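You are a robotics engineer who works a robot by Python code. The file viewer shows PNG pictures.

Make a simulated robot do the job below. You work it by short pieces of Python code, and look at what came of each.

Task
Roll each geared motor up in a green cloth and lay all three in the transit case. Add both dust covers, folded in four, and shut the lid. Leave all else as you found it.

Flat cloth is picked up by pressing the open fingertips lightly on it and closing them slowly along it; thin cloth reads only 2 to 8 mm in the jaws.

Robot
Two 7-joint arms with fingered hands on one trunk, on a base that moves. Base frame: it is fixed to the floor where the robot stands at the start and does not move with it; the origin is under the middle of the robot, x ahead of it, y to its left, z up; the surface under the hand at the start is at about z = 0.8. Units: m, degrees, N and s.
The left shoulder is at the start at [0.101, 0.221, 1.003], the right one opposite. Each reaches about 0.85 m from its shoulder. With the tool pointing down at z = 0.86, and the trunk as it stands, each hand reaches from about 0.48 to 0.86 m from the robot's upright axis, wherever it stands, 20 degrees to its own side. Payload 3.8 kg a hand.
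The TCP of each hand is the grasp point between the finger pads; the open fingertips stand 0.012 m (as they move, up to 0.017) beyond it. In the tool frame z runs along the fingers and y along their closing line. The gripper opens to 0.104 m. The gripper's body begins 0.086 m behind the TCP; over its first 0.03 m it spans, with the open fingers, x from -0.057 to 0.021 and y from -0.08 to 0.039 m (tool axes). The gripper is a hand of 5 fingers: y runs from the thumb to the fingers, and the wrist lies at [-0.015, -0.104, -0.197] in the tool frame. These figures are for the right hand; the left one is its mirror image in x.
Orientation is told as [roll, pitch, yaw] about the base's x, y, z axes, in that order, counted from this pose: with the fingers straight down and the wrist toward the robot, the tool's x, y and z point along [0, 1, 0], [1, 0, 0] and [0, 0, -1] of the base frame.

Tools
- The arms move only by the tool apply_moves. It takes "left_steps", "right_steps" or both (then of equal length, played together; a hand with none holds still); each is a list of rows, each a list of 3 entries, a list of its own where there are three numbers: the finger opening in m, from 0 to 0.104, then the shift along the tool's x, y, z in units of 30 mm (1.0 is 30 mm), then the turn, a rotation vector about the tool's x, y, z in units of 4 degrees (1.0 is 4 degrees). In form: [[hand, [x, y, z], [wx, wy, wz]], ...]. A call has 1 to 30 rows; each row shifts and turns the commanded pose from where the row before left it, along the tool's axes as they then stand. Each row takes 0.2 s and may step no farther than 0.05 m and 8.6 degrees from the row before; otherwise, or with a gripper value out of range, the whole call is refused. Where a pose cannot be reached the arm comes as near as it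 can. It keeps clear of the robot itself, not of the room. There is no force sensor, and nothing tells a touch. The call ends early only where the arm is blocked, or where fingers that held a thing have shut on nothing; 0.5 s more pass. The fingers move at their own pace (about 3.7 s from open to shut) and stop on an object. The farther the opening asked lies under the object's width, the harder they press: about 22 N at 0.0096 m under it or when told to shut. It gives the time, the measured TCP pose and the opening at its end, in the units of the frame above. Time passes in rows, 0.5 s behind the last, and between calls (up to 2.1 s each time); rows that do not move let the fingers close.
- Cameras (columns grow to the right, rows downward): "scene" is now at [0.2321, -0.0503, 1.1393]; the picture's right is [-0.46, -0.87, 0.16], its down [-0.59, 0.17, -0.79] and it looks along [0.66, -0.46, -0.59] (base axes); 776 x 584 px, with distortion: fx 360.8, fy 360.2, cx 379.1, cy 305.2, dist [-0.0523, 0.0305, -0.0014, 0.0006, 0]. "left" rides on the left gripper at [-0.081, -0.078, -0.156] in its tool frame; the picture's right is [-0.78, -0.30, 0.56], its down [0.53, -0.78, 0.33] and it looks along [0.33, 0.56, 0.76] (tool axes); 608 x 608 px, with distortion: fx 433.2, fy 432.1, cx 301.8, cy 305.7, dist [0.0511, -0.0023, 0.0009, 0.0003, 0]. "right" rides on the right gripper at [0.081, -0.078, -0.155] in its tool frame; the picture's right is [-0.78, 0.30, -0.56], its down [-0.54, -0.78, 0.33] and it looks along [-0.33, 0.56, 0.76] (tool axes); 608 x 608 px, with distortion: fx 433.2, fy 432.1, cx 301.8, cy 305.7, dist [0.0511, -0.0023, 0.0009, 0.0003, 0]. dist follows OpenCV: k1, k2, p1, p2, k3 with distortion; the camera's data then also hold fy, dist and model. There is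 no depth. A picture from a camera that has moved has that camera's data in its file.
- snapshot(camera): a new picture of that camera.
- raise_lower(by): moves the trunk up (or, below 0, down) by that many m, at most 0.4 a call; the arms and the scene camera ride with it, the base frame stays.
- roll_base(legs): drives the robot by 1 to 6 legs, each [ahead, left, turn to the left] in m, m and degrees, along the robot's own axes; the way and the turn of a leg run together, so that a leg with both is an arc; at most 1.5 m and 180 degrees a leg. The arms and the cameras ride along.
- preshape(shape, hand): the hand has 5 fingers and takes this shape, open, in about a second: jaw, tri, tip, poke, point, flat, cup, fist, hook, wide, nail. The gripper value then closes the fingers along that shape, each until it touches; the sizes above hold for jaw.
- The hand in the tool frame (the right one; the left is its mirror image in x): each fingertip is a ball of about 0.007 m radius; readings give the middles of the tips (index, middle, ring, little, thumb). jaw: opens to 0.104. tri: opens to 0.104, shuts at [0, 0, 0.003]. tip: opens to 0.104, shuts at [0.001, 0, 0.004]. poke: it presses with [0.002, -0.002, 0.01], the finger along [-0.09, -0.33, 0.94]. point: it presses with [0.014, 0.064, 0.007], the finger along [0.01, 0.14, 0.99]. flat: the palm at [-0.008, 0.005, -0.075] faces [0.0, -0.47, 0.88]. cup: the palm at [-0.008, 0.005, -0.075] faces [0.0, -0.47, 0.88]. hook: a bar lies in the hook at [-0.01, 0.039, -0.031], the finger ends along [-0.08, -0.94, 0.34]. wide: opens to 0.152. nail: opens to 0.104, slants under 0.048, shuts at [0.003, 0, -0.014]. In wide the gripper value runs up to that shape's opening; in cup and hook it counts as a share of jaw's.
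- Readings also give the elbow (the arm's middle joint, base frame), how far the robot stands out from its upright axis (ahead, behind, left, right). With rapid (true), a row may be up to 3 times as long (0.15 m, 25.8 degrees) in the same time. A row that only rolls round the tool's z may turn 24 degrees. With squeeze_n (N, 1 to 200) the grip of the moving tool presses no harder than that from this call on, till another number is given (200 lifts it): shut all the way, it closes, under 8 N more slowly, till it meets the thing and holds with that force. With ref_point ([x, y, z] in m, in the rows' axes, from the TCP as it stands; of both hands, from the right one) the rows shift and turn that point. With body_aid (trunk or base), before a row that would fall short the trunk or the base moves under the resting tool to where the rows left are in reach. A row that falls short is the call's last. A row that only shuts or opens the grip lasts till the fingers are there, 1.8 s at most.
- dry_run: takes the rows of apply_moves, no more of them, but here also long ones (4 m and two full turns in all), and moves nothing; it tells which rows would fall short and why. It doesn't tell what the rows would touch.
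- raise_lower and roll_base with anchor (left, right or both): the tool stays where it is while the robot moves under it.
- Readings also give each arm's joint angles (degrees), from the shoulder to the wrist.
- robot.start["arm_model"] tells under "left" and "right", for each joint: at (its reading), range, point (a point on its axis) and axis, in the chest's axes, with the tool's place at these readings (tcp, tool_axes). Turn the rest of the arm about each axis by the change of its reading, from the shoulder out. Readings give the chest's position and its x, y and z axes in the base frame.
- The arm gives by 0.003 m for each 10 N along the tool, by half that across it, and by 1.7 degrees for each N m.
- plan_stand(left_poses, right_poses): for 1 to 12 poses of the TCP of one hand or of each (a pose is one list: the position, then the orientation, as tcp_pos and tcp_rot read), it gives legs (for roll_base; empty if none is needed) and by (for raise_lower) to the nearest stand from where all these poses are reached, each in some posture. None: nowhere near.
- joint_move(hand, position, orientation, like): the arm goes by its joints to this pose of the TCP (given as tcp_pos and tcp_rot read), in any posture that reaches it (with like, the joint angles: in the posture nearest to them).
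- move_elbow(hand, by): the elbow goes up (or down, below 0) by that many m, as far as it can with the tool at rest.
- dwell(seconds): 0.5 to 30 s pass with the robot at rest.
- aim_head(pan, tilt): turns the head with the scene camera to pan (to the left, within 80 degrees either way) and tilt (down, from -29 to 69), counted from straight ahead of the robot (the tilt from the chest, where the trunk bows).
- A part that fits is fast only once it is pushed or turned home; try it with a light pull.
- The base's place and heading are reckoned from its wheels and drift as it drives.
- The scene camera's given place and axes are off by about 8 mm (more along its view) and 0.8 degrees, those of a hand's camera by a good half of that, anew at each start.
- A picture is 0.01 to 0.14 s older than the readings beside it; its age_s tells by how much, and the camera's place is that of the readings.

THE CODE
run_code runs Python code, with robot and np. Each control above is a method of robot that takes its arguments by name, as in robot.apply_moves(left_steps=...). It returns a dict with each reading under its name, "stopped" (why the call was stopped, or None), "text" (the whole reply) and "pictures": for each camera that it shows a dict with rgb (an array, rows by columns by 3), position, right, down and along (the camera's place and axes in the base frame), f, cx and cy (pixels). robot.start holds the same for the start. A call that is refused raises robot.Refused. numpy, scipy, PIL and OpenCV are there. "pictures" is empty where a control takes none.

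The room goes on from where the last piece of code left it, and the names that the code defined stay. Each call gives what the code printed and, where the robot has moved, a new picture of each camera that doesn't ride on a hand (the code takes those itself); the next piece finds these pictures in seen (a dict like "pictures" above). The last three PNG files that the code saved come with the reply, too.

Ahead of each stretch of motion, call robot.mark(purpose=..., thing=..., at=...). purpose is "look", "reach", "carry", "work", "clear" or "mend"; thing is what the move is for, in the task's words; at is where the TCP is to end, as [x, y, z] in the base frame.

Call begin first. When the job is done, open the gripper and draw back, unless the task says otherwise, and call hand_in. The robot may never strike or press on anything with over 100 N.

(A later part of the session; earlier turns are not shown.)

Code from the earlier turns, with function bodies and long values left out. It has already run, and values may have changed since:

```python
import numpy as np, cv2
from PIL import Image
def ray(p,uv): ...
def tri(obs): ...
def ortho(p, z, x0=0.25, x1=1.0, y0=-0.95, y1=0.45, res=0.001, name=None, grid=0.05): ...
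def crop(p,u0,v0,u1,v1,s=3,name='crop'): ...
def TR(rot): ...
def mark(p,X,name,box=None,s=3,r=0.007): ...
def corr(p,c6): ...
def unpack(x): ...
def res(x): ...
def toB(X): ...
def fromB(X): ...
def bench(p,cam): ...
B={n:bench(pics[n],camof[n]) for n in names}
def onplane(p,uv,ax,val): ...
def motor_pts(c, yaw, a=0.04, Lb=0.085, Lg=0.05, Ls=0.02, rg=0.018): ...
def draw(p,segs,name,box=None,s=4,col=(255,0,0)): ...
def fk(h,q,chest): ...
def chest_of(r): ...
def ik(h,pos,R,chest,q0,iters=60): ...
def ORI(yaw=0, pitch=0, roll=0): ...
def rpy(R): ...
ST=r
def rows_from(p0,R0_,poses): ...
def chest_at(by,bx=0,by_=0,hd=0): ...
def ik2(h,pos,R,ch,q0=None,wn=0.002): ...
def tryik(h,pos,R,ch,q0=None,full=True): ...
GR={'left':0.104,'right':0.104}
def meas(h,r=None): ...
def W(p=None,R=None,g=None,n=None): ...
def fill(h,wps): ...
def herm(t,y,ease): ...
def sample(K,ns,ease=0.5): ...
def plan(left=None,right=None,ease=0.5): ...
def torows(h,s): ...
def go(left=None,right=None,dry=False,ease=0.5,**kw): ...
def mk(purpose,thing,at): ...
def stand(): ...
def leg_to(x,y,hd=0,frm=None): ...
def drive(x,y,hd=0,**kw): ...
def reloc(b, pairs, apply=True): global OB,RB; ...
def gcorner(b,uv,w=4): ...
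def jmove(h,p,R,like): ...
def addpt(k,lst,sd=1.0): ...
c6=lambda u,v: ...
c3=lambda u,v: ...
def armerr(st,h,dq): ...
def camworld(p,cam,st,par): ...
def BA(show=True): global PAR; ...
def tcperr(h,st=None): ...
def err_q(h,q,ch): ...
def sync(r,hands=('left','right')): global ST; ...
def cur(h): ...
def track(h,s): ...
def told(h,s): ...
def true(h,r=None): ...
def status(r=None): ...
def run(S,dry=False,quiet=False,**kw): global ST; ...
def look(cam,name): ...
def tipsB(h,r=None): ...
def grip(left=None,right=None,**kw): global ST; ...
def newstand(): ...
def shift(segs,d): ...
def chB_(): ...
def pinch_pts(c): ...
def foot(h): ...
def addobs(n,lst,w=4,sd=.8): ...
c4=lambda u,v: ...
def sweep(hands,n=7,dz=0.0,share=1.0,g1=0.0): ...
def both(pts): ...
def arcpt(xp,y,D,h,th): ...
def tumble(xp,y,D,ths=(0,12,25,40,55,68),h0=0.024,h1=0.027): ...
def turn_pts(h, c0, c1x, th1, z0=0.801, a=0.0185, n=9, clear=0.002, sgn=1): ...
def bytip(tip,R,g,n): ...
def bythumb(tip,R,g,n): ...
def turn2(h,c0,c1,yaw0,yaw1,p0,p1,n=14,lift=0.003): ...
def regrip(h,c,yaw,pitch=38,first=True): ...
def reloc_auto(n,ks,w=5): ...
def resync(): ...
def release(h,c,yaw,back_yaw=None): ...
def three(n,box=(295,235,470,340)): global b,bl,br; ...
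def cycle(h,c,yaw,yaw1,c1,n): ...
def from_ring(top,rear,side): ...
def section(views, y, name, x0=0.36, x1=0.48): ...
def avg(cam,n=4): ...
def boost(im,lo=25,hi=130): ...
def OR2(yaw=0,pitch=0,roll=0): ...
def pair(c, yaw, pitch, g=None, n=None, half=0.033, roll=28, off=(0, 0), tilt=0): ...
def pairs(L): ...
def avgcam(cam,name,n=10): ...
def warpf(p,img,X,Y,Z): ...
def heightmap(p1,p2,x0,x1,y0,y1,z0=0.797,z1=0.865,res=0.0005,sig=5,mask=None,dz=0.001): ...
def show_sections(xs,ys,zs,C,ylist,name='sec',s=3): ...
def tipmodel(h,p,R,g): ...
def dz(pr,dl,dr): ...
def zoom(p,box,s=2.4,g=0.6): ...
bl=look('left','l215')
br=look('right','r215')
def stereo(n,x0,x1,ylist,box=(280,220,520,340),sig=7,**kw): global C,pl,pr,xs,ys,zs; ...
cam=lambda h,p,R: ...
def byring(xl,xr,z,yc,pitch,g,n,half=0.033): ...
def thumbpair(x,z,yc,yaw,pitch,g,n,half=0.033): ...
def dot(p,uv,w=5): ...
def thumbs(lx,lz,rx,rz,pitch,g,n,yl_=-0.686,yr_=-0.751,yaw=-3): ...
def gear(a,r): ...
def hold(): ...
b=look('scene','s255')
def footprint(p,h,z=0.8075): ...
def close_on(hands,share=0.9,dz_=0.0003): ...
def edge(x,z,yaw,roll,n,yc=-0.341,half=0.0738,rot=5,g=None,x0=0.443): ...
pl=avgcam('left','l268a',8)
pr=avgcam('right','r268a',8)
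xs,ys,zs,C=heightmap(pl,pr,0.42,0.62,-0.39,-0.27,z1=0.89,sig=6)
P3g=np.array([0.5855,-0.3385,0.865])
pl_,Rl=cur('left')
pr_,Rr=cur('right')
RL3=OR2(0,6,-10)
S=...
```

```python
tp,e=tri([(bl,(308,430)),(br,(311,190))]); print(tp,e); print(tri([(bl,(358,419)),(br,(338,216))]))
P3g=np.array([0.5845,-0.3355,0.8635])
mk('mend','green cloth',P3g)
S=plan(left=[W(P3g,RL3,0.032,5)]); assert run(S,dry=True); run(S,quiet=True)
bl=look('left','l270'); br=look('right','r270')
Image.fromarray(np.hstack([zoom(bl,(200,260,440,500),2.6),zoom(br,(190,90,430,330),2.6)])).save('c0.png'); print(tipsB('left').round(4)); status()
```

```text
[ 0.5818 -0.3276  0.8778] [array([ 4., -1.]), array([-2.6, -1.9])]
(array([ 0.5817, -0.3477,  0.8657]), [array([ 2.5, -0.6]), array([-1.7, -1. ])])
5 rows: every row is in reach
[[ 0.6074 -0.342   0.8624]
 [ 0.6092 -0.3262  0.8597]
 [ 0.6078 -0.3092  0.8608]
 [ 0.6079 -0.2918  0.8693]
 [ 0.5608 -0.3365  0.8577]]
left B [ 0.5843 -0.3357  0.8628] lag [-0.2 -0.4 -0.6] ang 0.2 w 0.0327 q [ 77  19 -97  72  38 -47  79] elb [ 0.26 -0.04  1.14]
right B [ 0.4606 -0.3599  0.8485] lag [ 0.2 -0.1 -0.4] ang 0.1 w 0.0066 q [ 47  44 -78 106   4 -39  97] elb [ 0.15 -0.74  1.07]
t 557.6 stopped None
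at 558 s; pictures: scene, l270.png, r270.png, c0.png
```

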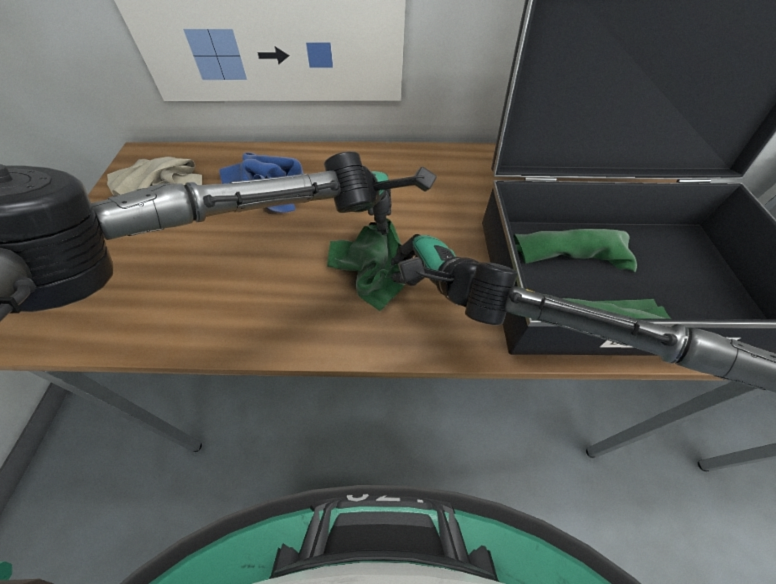

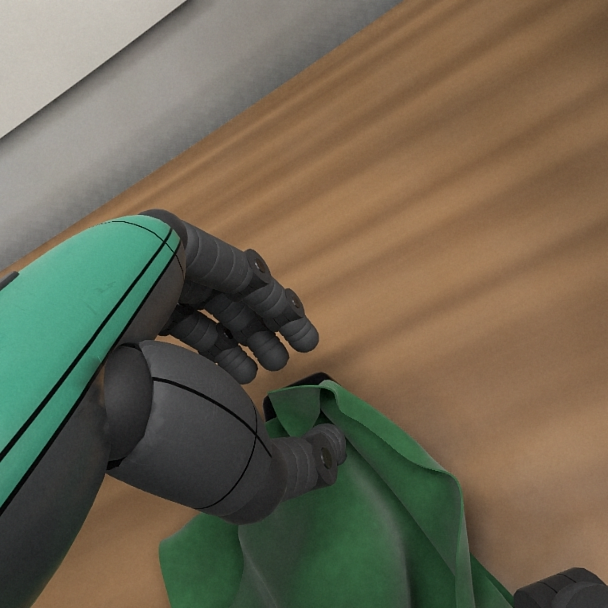

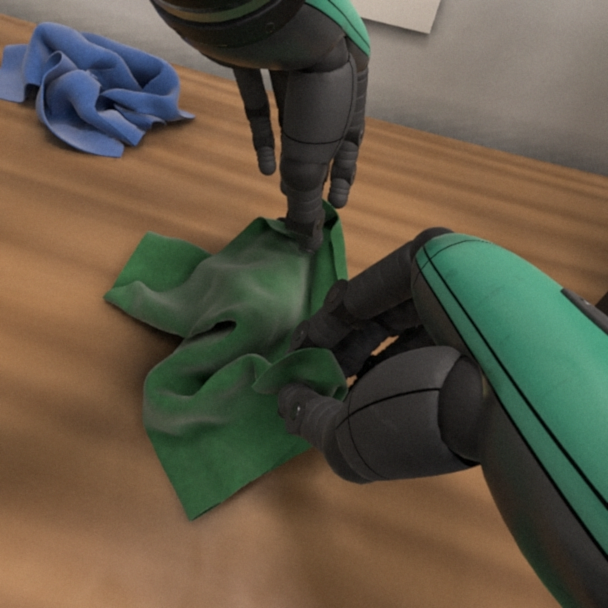

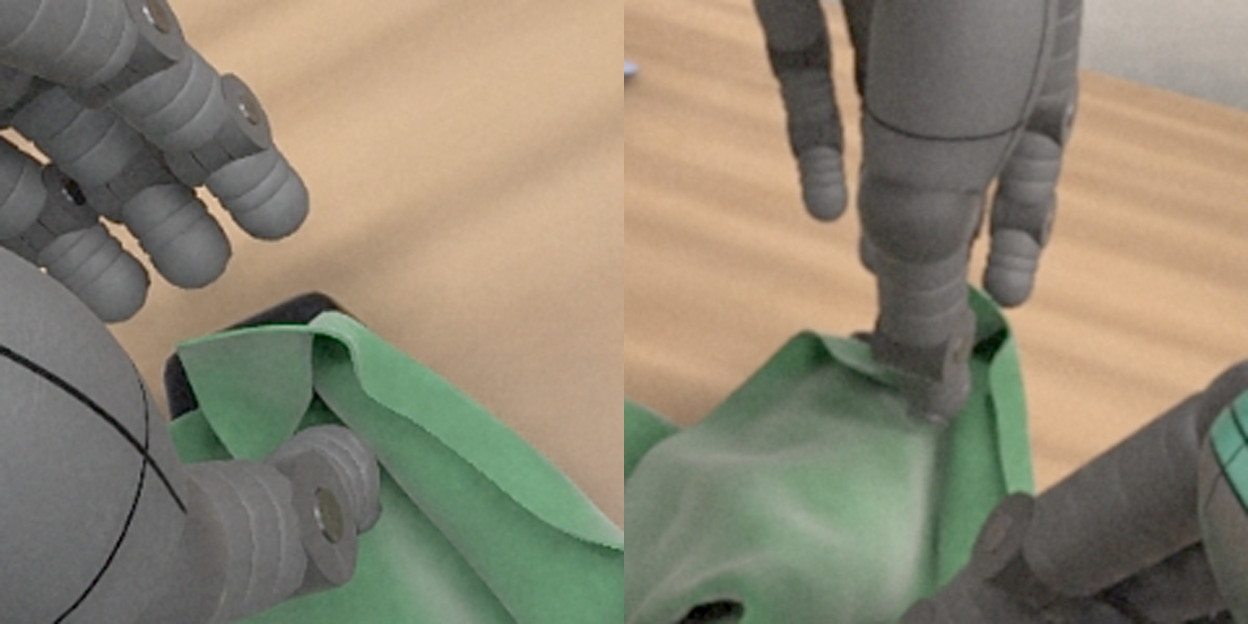

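```python
grip(left=0.0)
print(np.array(ST['left_fingertips'])[[0,1,4]].round(4).tolist())
mk('mend','green cloth',[0.55,-0.05,1.125])
S=plan(left=[W([0.583,-0.322,0.895],OR2(0,6,-12),0.0,3),W([0.58,-0.285,0.945],OR2(0,6,-16),0.0,3)],right=[W([0.464,-0.358,0.88],OR2(0,11,26),0.0,3),W([0.475,-0.35,0.935],OR2(3,10,24),0.0,3)])
assert run(S,dry=True); run(S); three(271,(290,140,470,330))
```

```text
left B [ 0.5844 -0.3355  0.8631] lag [-0.2 -0.2 -0.3] ang 0.2 w 0.0 q [ 77  19 -97  72  38 -47  79] elb [ 0.26 -0.04  1.14]
right B [ 0.4606 -0.3599  0.8485] lag [ 0.2 -0.1 -0.4] ang 0.1 w 0.0066 q [ 47  44 -78 106   4 -39  97] elb [ 0.15 -0.74  1.07]
t 560.1 stopped None
[[-0.0074, 0.0038, 0.0053], [0.0113, -0.0017, 0.0028], [-0.0006, -0.0045, 0.0033]]
6 rows: every row is in reach
left B [ 0.5797 -0.285   0.9451] lag [-0.4 -0.1  0.1] ang 0.2 w 0.0 q [ 83  34 -92  86  47 -46  74] elb [0.24 0.03 1.18]
right B [ 0.4749 -0.35    0.9343] lag [-0.2 -0.1 -0.6] ang 0.1 w 0.0066 q [ 62  45 -79 111  25 -49  84] elb [ 0.19 -0.74  1.11]
t 562.1 stopped None
at 562 s; pictures: scene, s271.png, c0.png, c1.png
```

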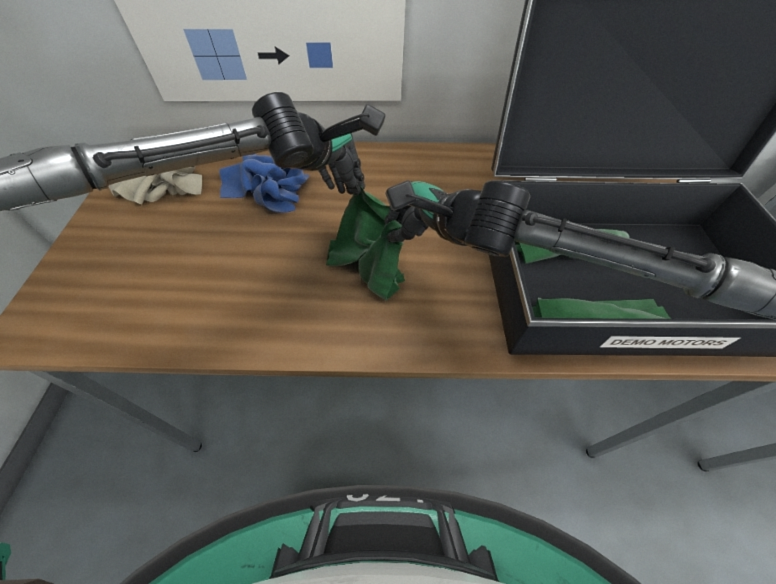

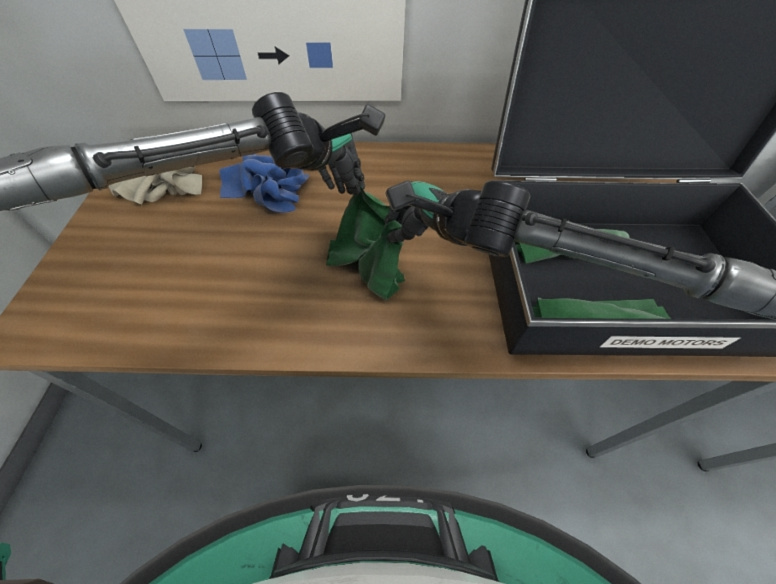

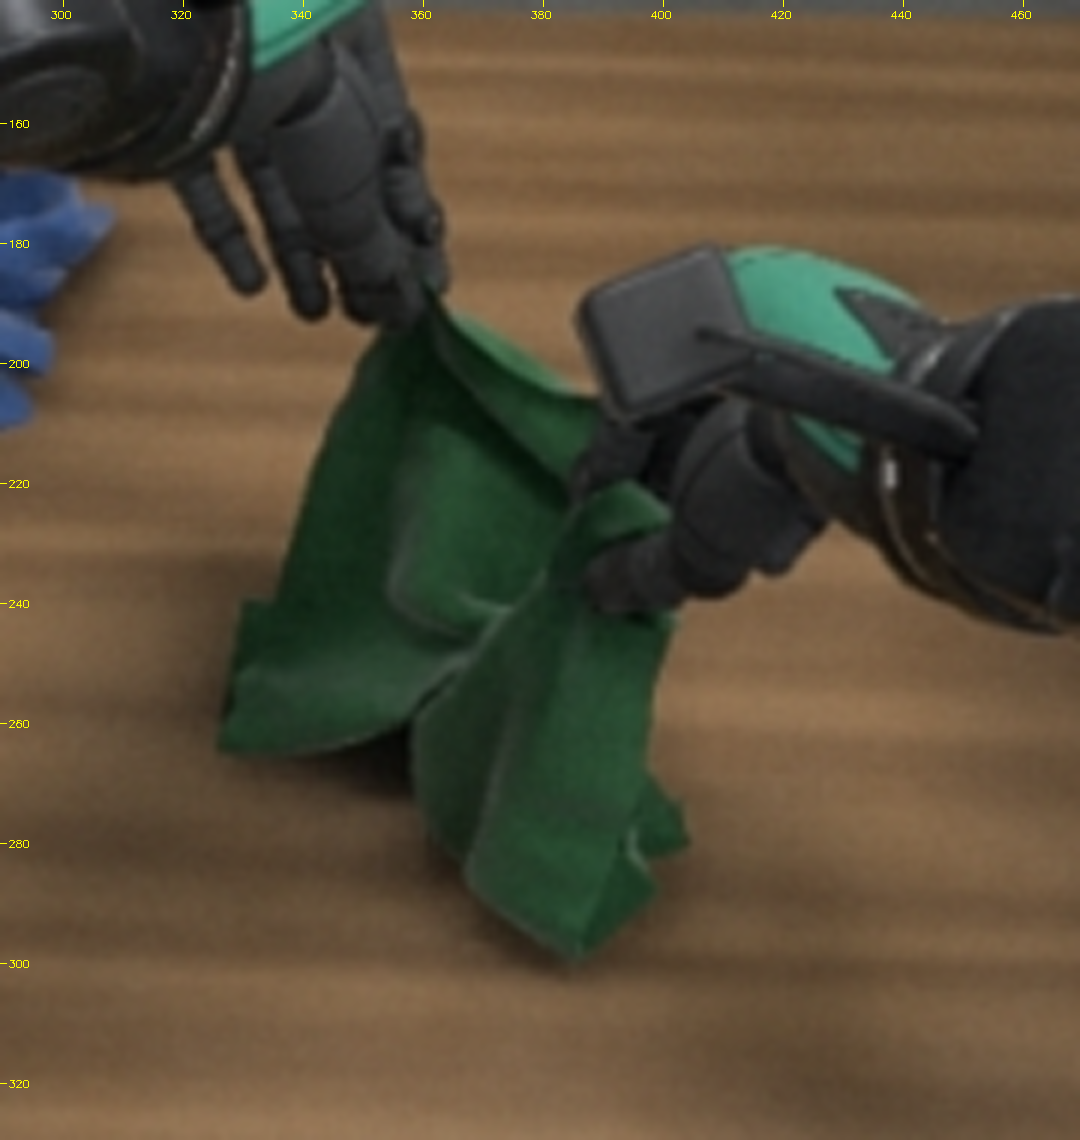

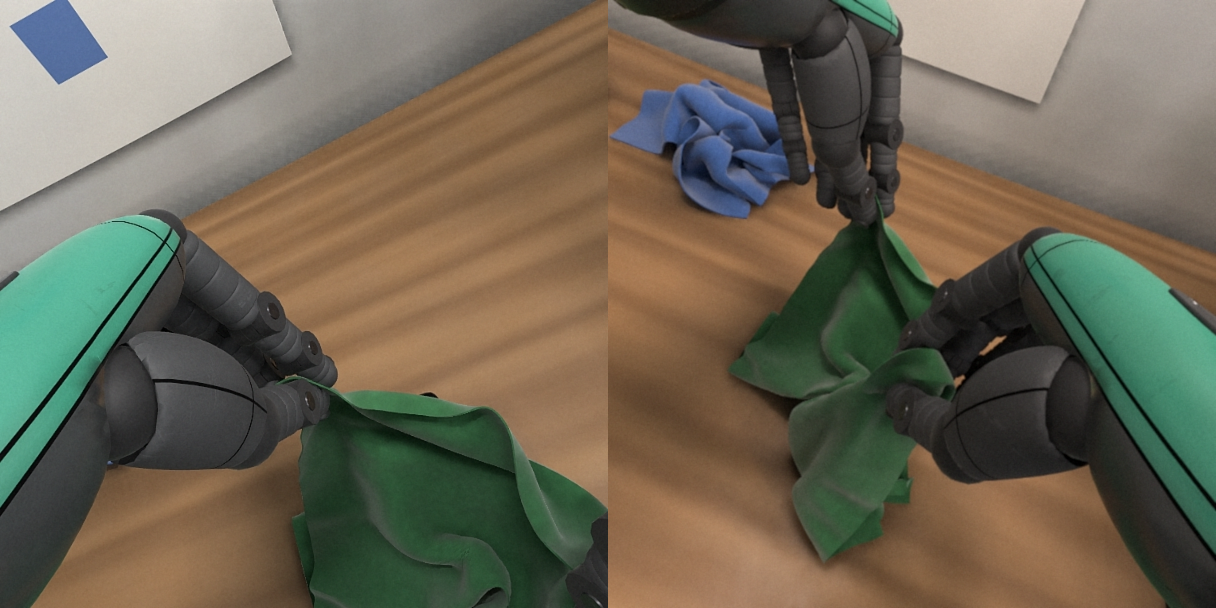

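```python
S=plan(left=[W([0.572,-0.205,1.02],OR2(-5,8,-18),0.0,5),W([0.56,-0.10,1.095],OR2(-10,10,-20),0.0,5),W([0.555,-0.055,1.125],OR2(-12,12,-20),0.0,4)],right=[W([0.505,-0.335,1.015],OR2(8,10,22),0.0,5),W([0.54,-0.285,1.093],OR2(12,11,20),0.0,5),W([0.555,-0.255,1.125],OR2(14,12,20),0.0,4)])
assert run(S,dry=True); run(S); three(272,(180,40,470,330))
```

```text
14 rows: every row is in reach
left B [ 0.5548 -0.0559  1.1253] lag [-0.3 -0.9  0.3] ang 0.1 w 0.0 q [ 92  68 -79  90 101 -48  11] elb [0.12 0.15 1.23]
right B [ 0.5551 -0.2532  1.1255] lag [0.1 1.7 0.4] ang 0.3 w 0.0026 q [ 86  22 -73  86  56 -57  57] elb [ 0.27 -0.64  1.2 ]
t 565.6 stopped None
at 568 s; pictures: scene, s272.png, c0.png, c1.png
```

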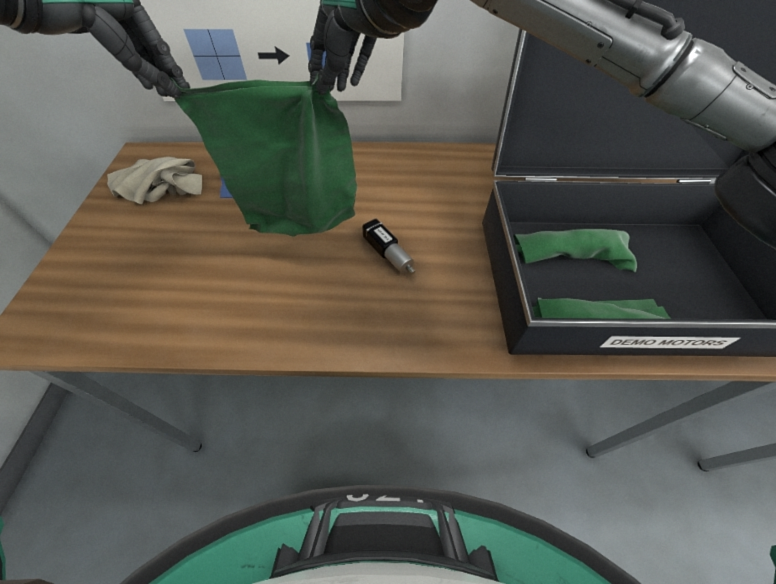

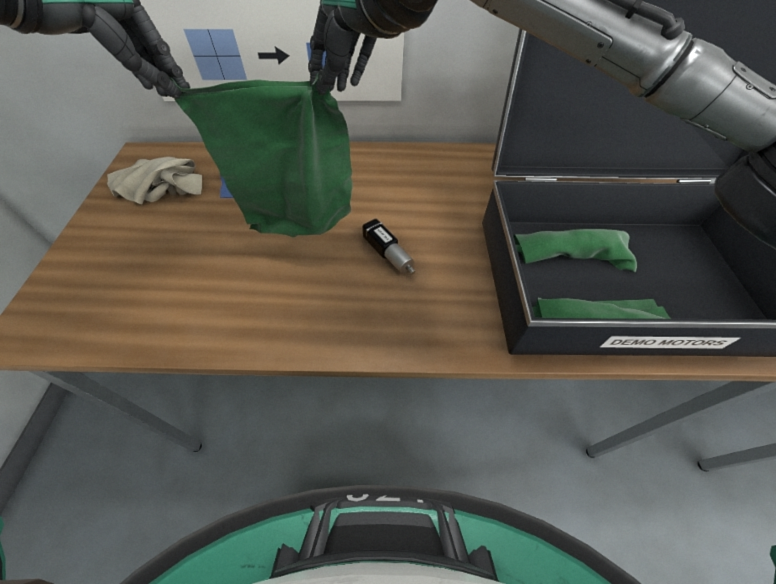

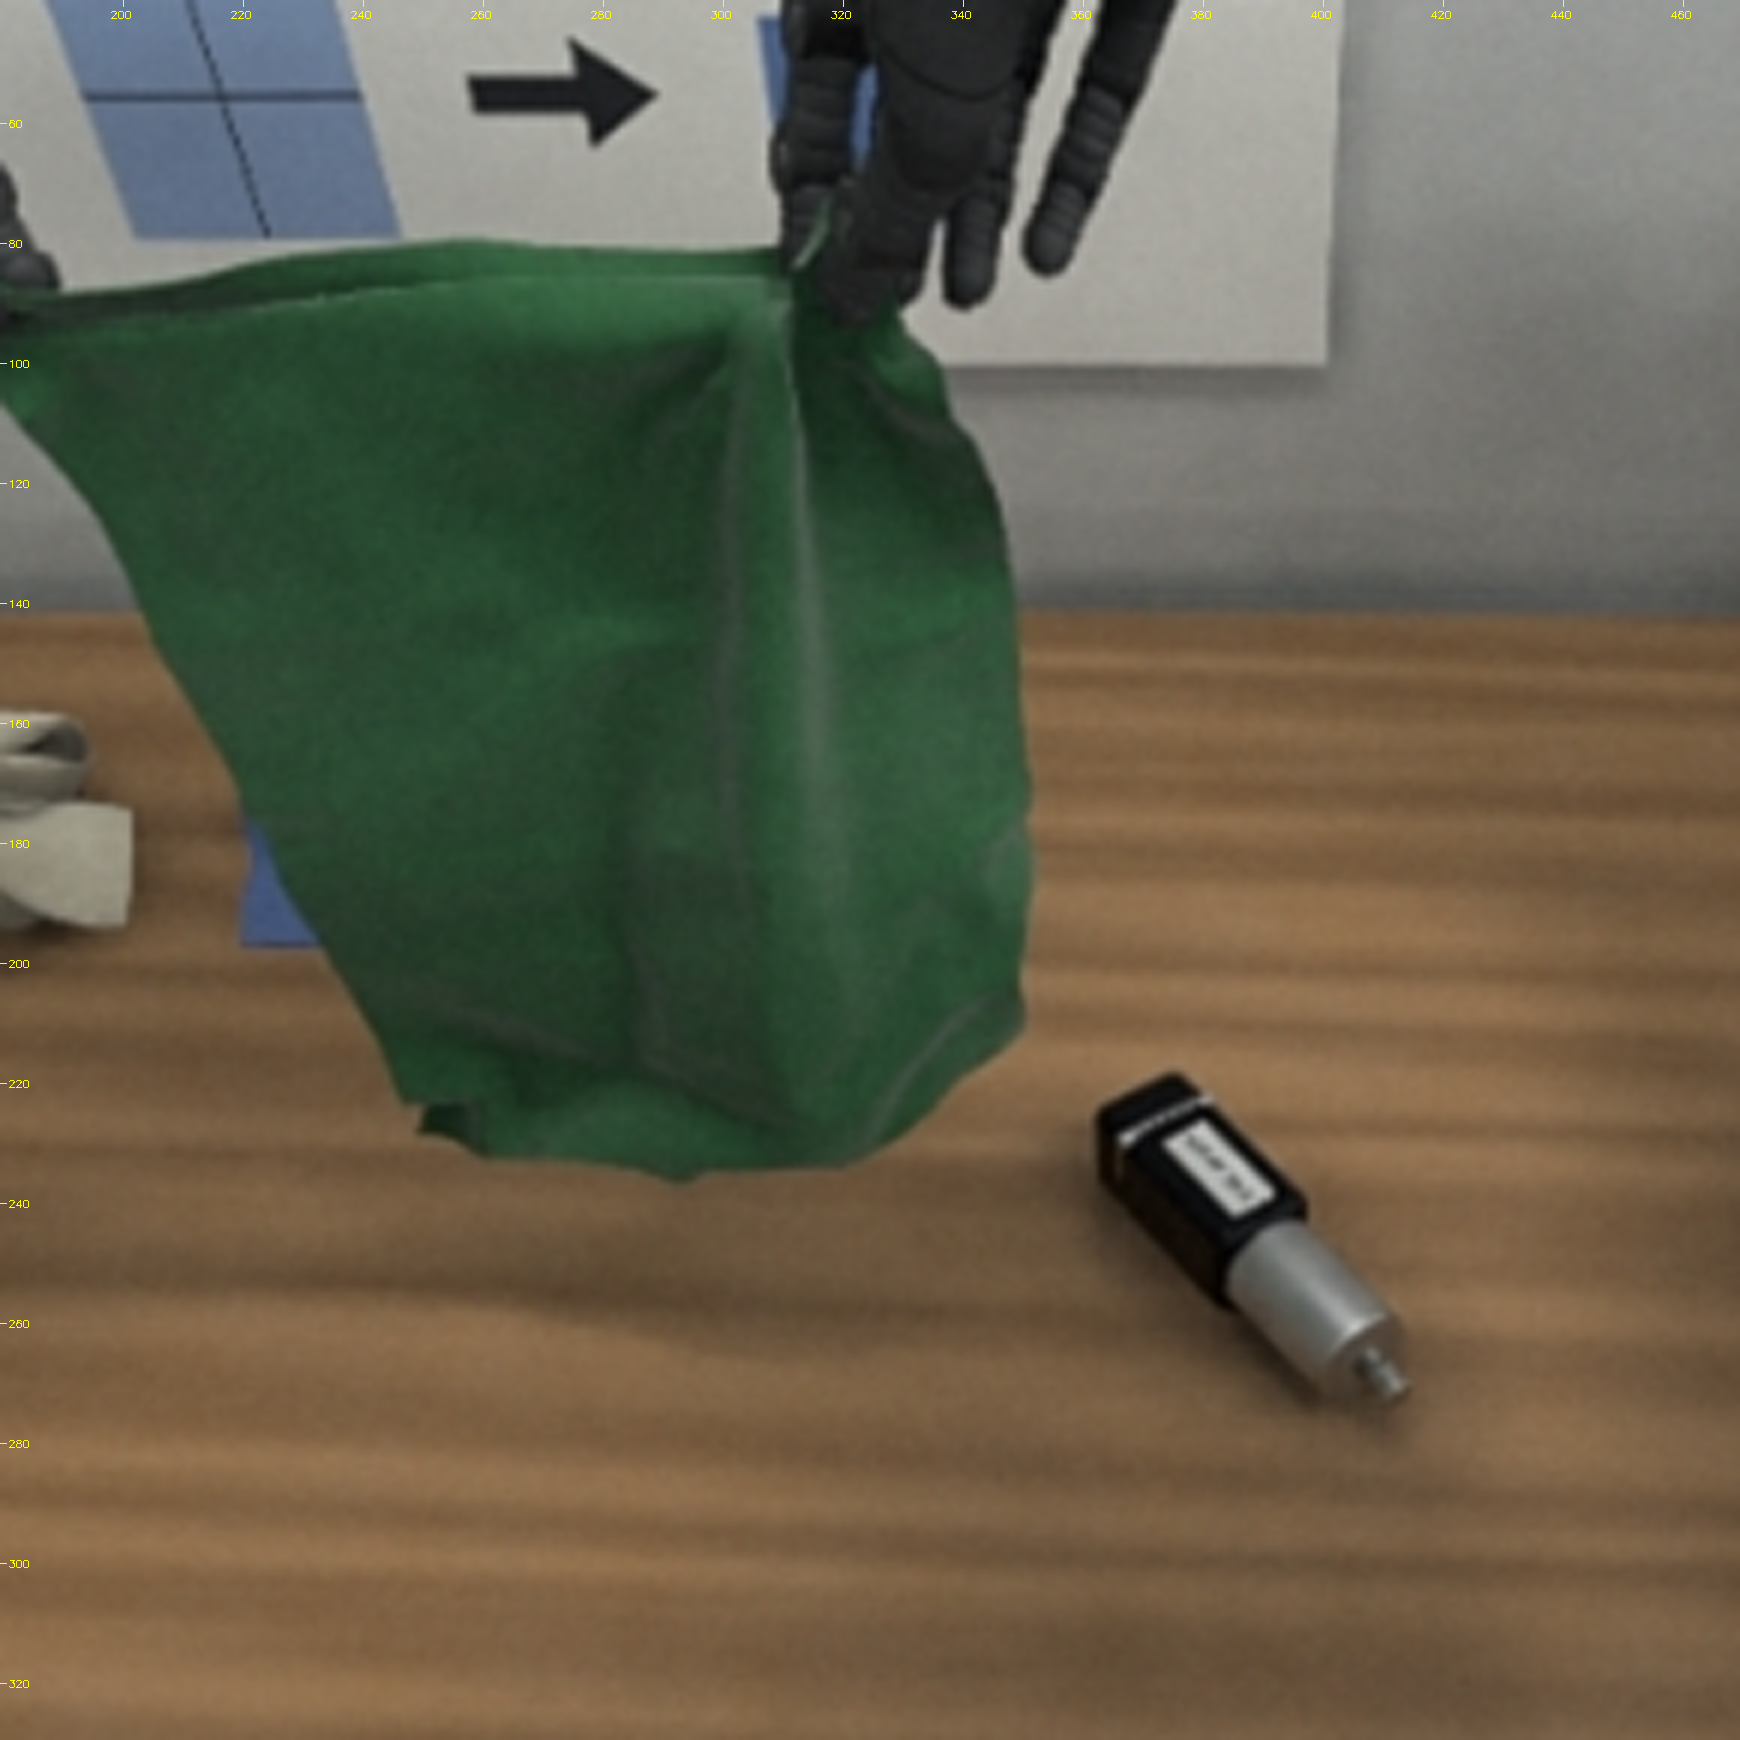

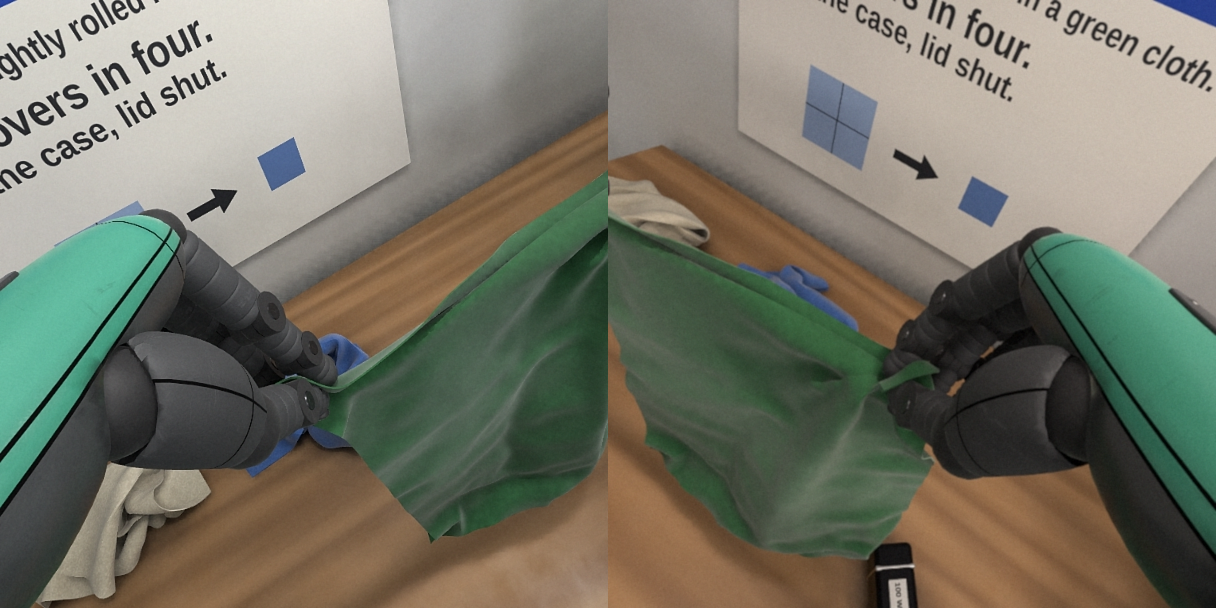

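```python
def two(x,z,yc,half,yaw,pitch,roll,n,g=0.0): return W([x,yc+half,z],OR2(0,0,0)*0+ORI(-yaw,pitch,-roll),g,n),W([x,yc-half,z],ORI(yaw,pitch,roll),g,n)
YC=-0.128
L=[two(0.60,1.10,YC,0.1005,14,12,20,4),two(0.605,1.045,YC,0.101,16,12,18,3),two(0.545,0.965,YC,0.101,22,10,15,4),two(0.46,0.89,YC,0.101,32,8,12,4),two(0.385,0.838,YC,0.101,42,6,8,4),two(0.352,0.819,YC,0.101,46,5,6,4)]
S=plan(**pairs(L)); print(run(S,dry=True))
for h in S: print(h,[track(h,S[h])[i][0].round().astype(int).tolist() for i in (3,10,18,22)])
```

```text
23 rows: every row is in reach
True
left [[89, 60, -78, 75, 104, -47, 3], [73, 67, -79, 83, 107, -37, -13], [53, 81, -80, 101, 120, -28, -49], [49, 83, -81, 104, 121, -26, -56]]
right [[87, 12, -75, 71, 53, -55, 58], [75, 17, -82, 81, 45, -47, 58], [64, 25, -93, 100, 33, -43, 54], [62, 25, -95, 102, 29, -44, 53]]
at 570 s; pictures: scene
```

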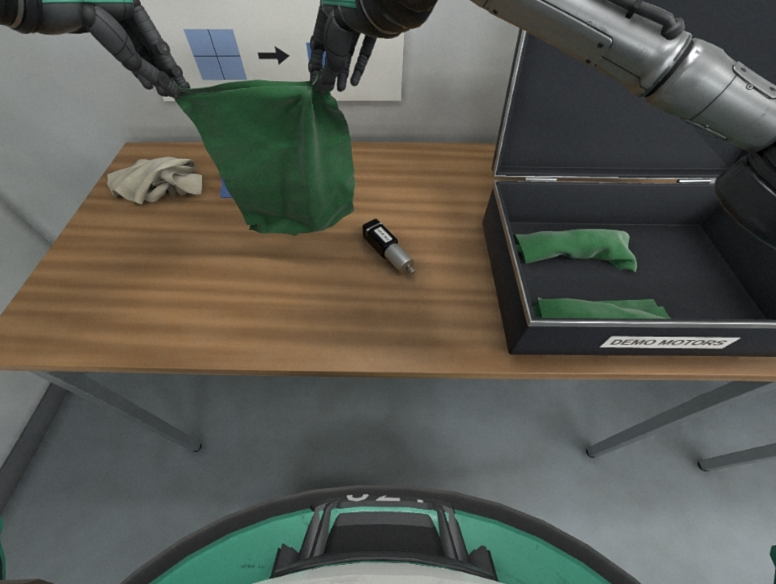

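```python
mk('mend','green cloth',[0.352,YC+0.1,0.819])
run(S); three(273,(130,180,430,380)); print(tipsB('left').round(4)); print(tipsB('right').round(4))
```

```text
left B [ 0.3512 -0.0279  0.8196] lag [-0.9 -0.9  0.6] ang 0.1 w 0.0 q [ 53  84 -85 105 121 -26 -56] elb [0.03 0.17 1.19]
right B [ 0.3532 -0.2278  0.8202] lag [1.3 1.1 1.3] ang 0.2 w 0.0023 q [ 63  26 -96 102  30 -43  53] elb [ 0.23 -0.65  1.09]
t 575.2 stopped None
[[ 0.3485 -0.0364  0.8155]
 [ 0.358  -0.0187  0.8139]
 [ 0.3704 -0.0092  0.8156]
 [ 0.3832  0.0027  0.8267]
 [ 0.3482 -0.0251  0.8163]]
[[ 0.3542 -0.214   0.8184]
 [ 0.3662 -0.2303  0.8163]
 [ 0.3775 -0.2419  0.8201]
 [ 0.3886 -0.2554  0.8274]
 [ 0.3523 -0.228   0.8198]]
at 575 s; pictures: scene, s273.png, c0.png, c1.png
```

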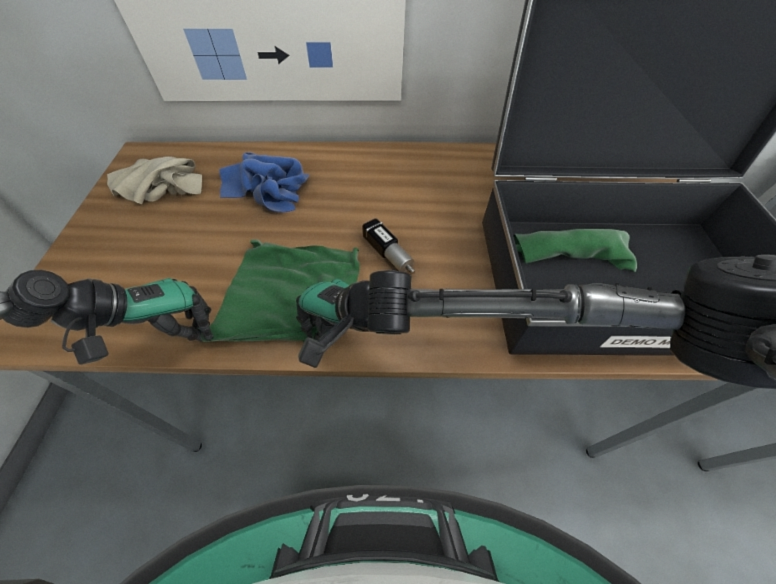

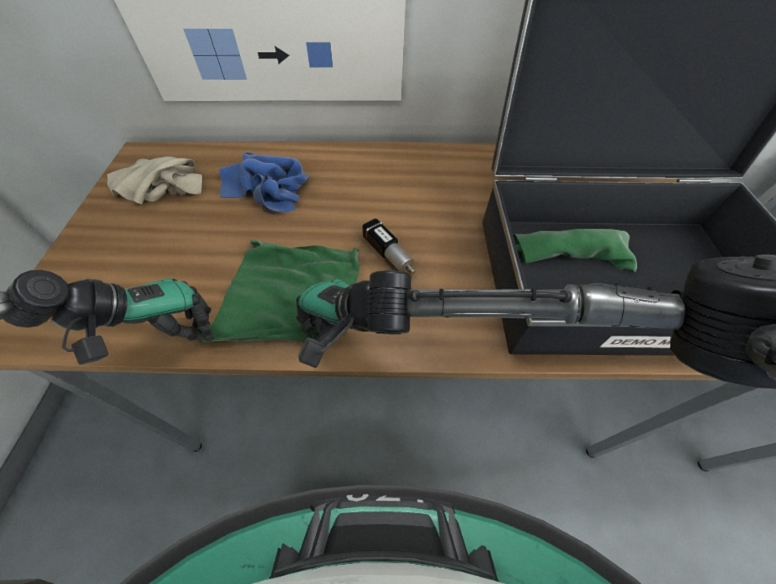

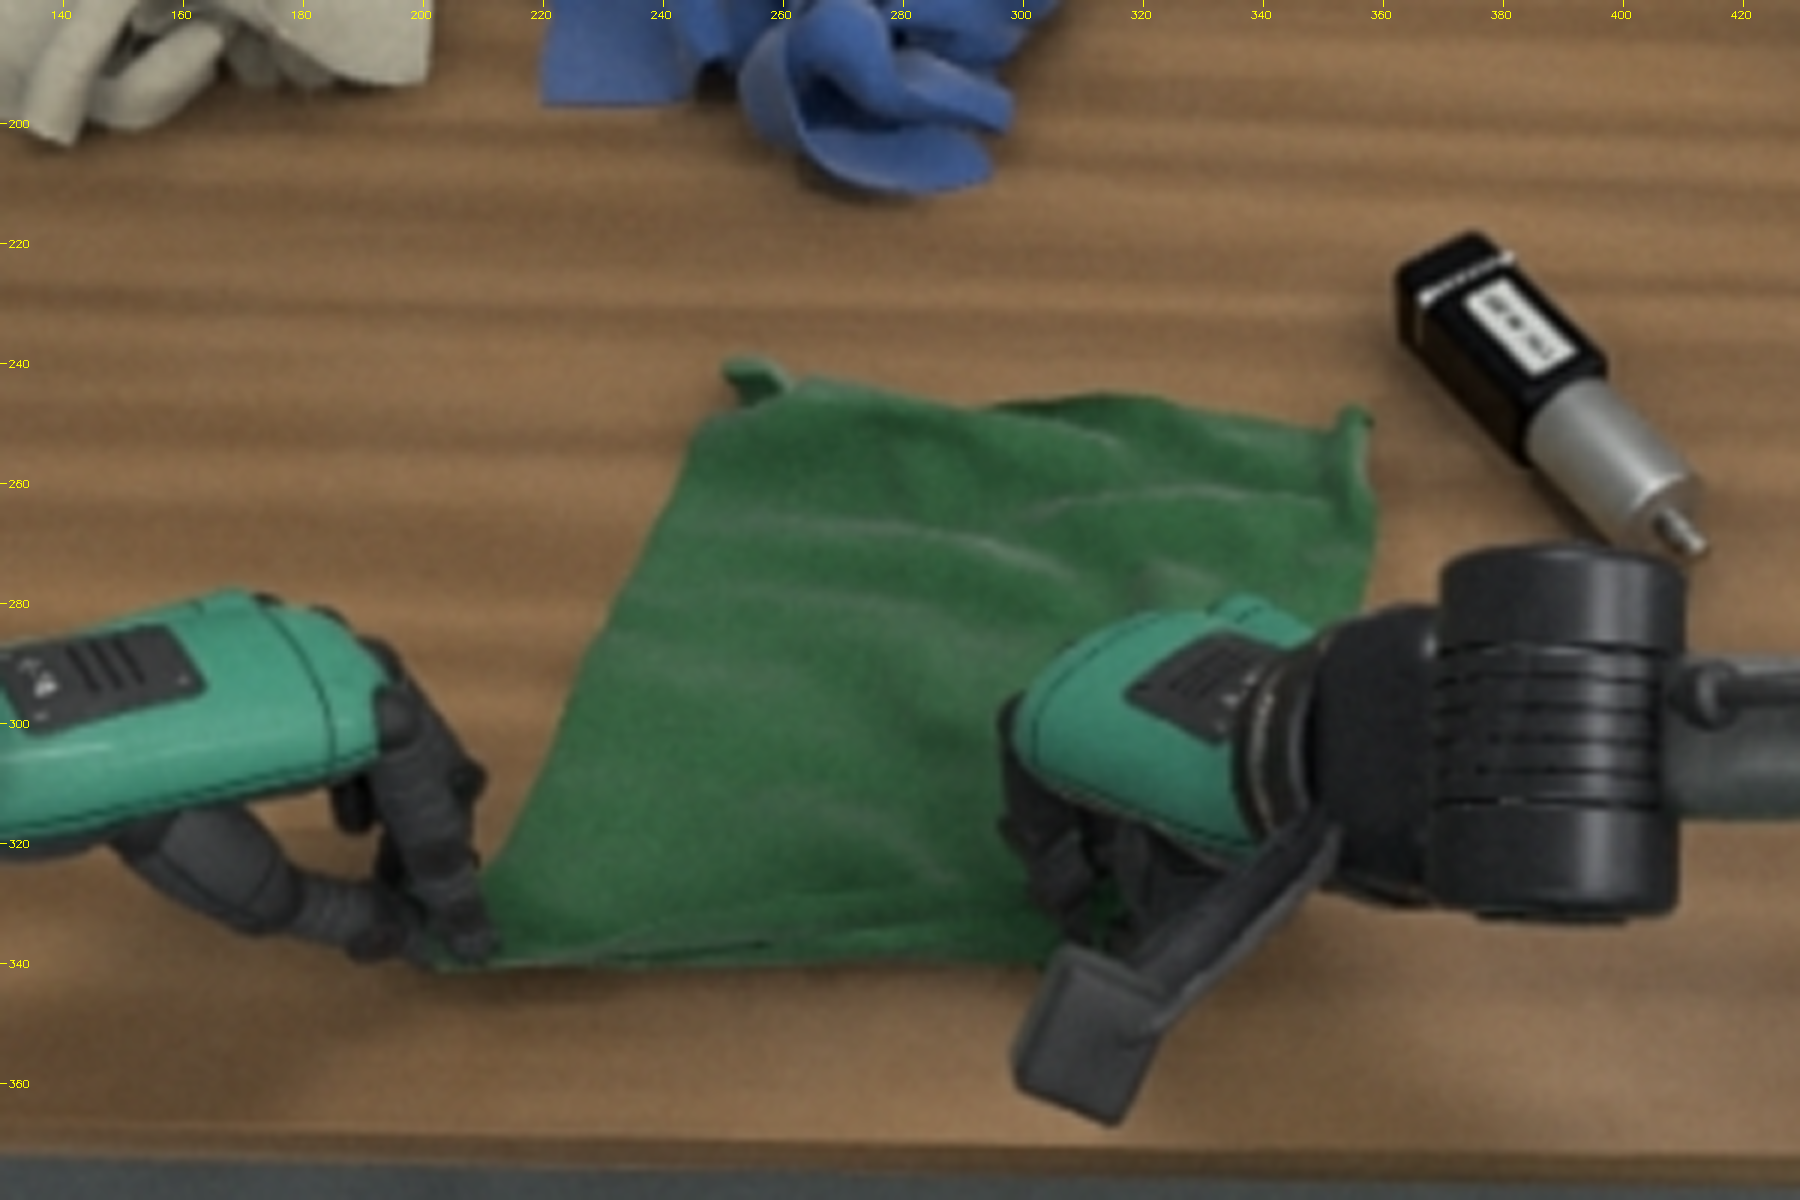

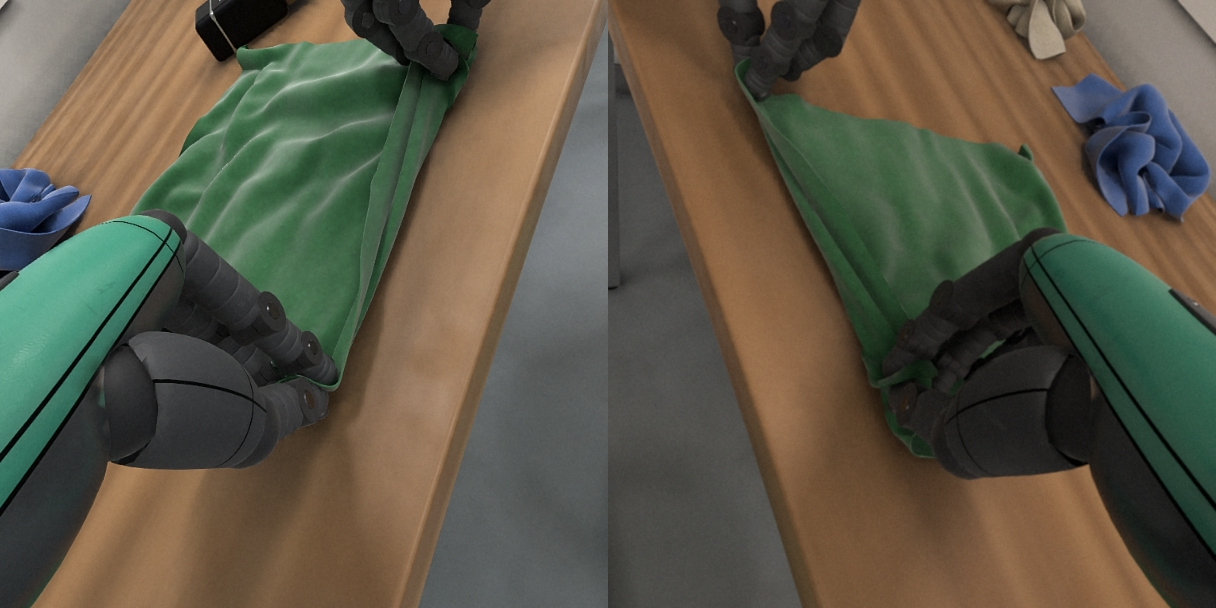

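```python
pl=avgcam('left','l273a',8); pr=avgcam('right','r273a',8); ps=avgcam('scene','s273a',8)
ims=[ortho(p,0.803,0.30,0.66,-0.42,0.04,0.0007) for p in (ps,pl,pr)]
Image.fromarray(np.hstack(ims)).save('o1.png')
p=B['s272']; v=ray(p,(293,236))[0]; o=np.array(p['position']); print(o+v*(0.555-o[0])/v[0])
Image.fromarray(np.hstack([zoom(pl,(120,0,520,420),2.4),zoom(pr,(90,50,490,470),2.4)])).save('z1.png')
```

```text
[ 0.555      -0.15909729  0.84678875]
at 575 s; pictures: s273a.png, o1.png, z1.png
```

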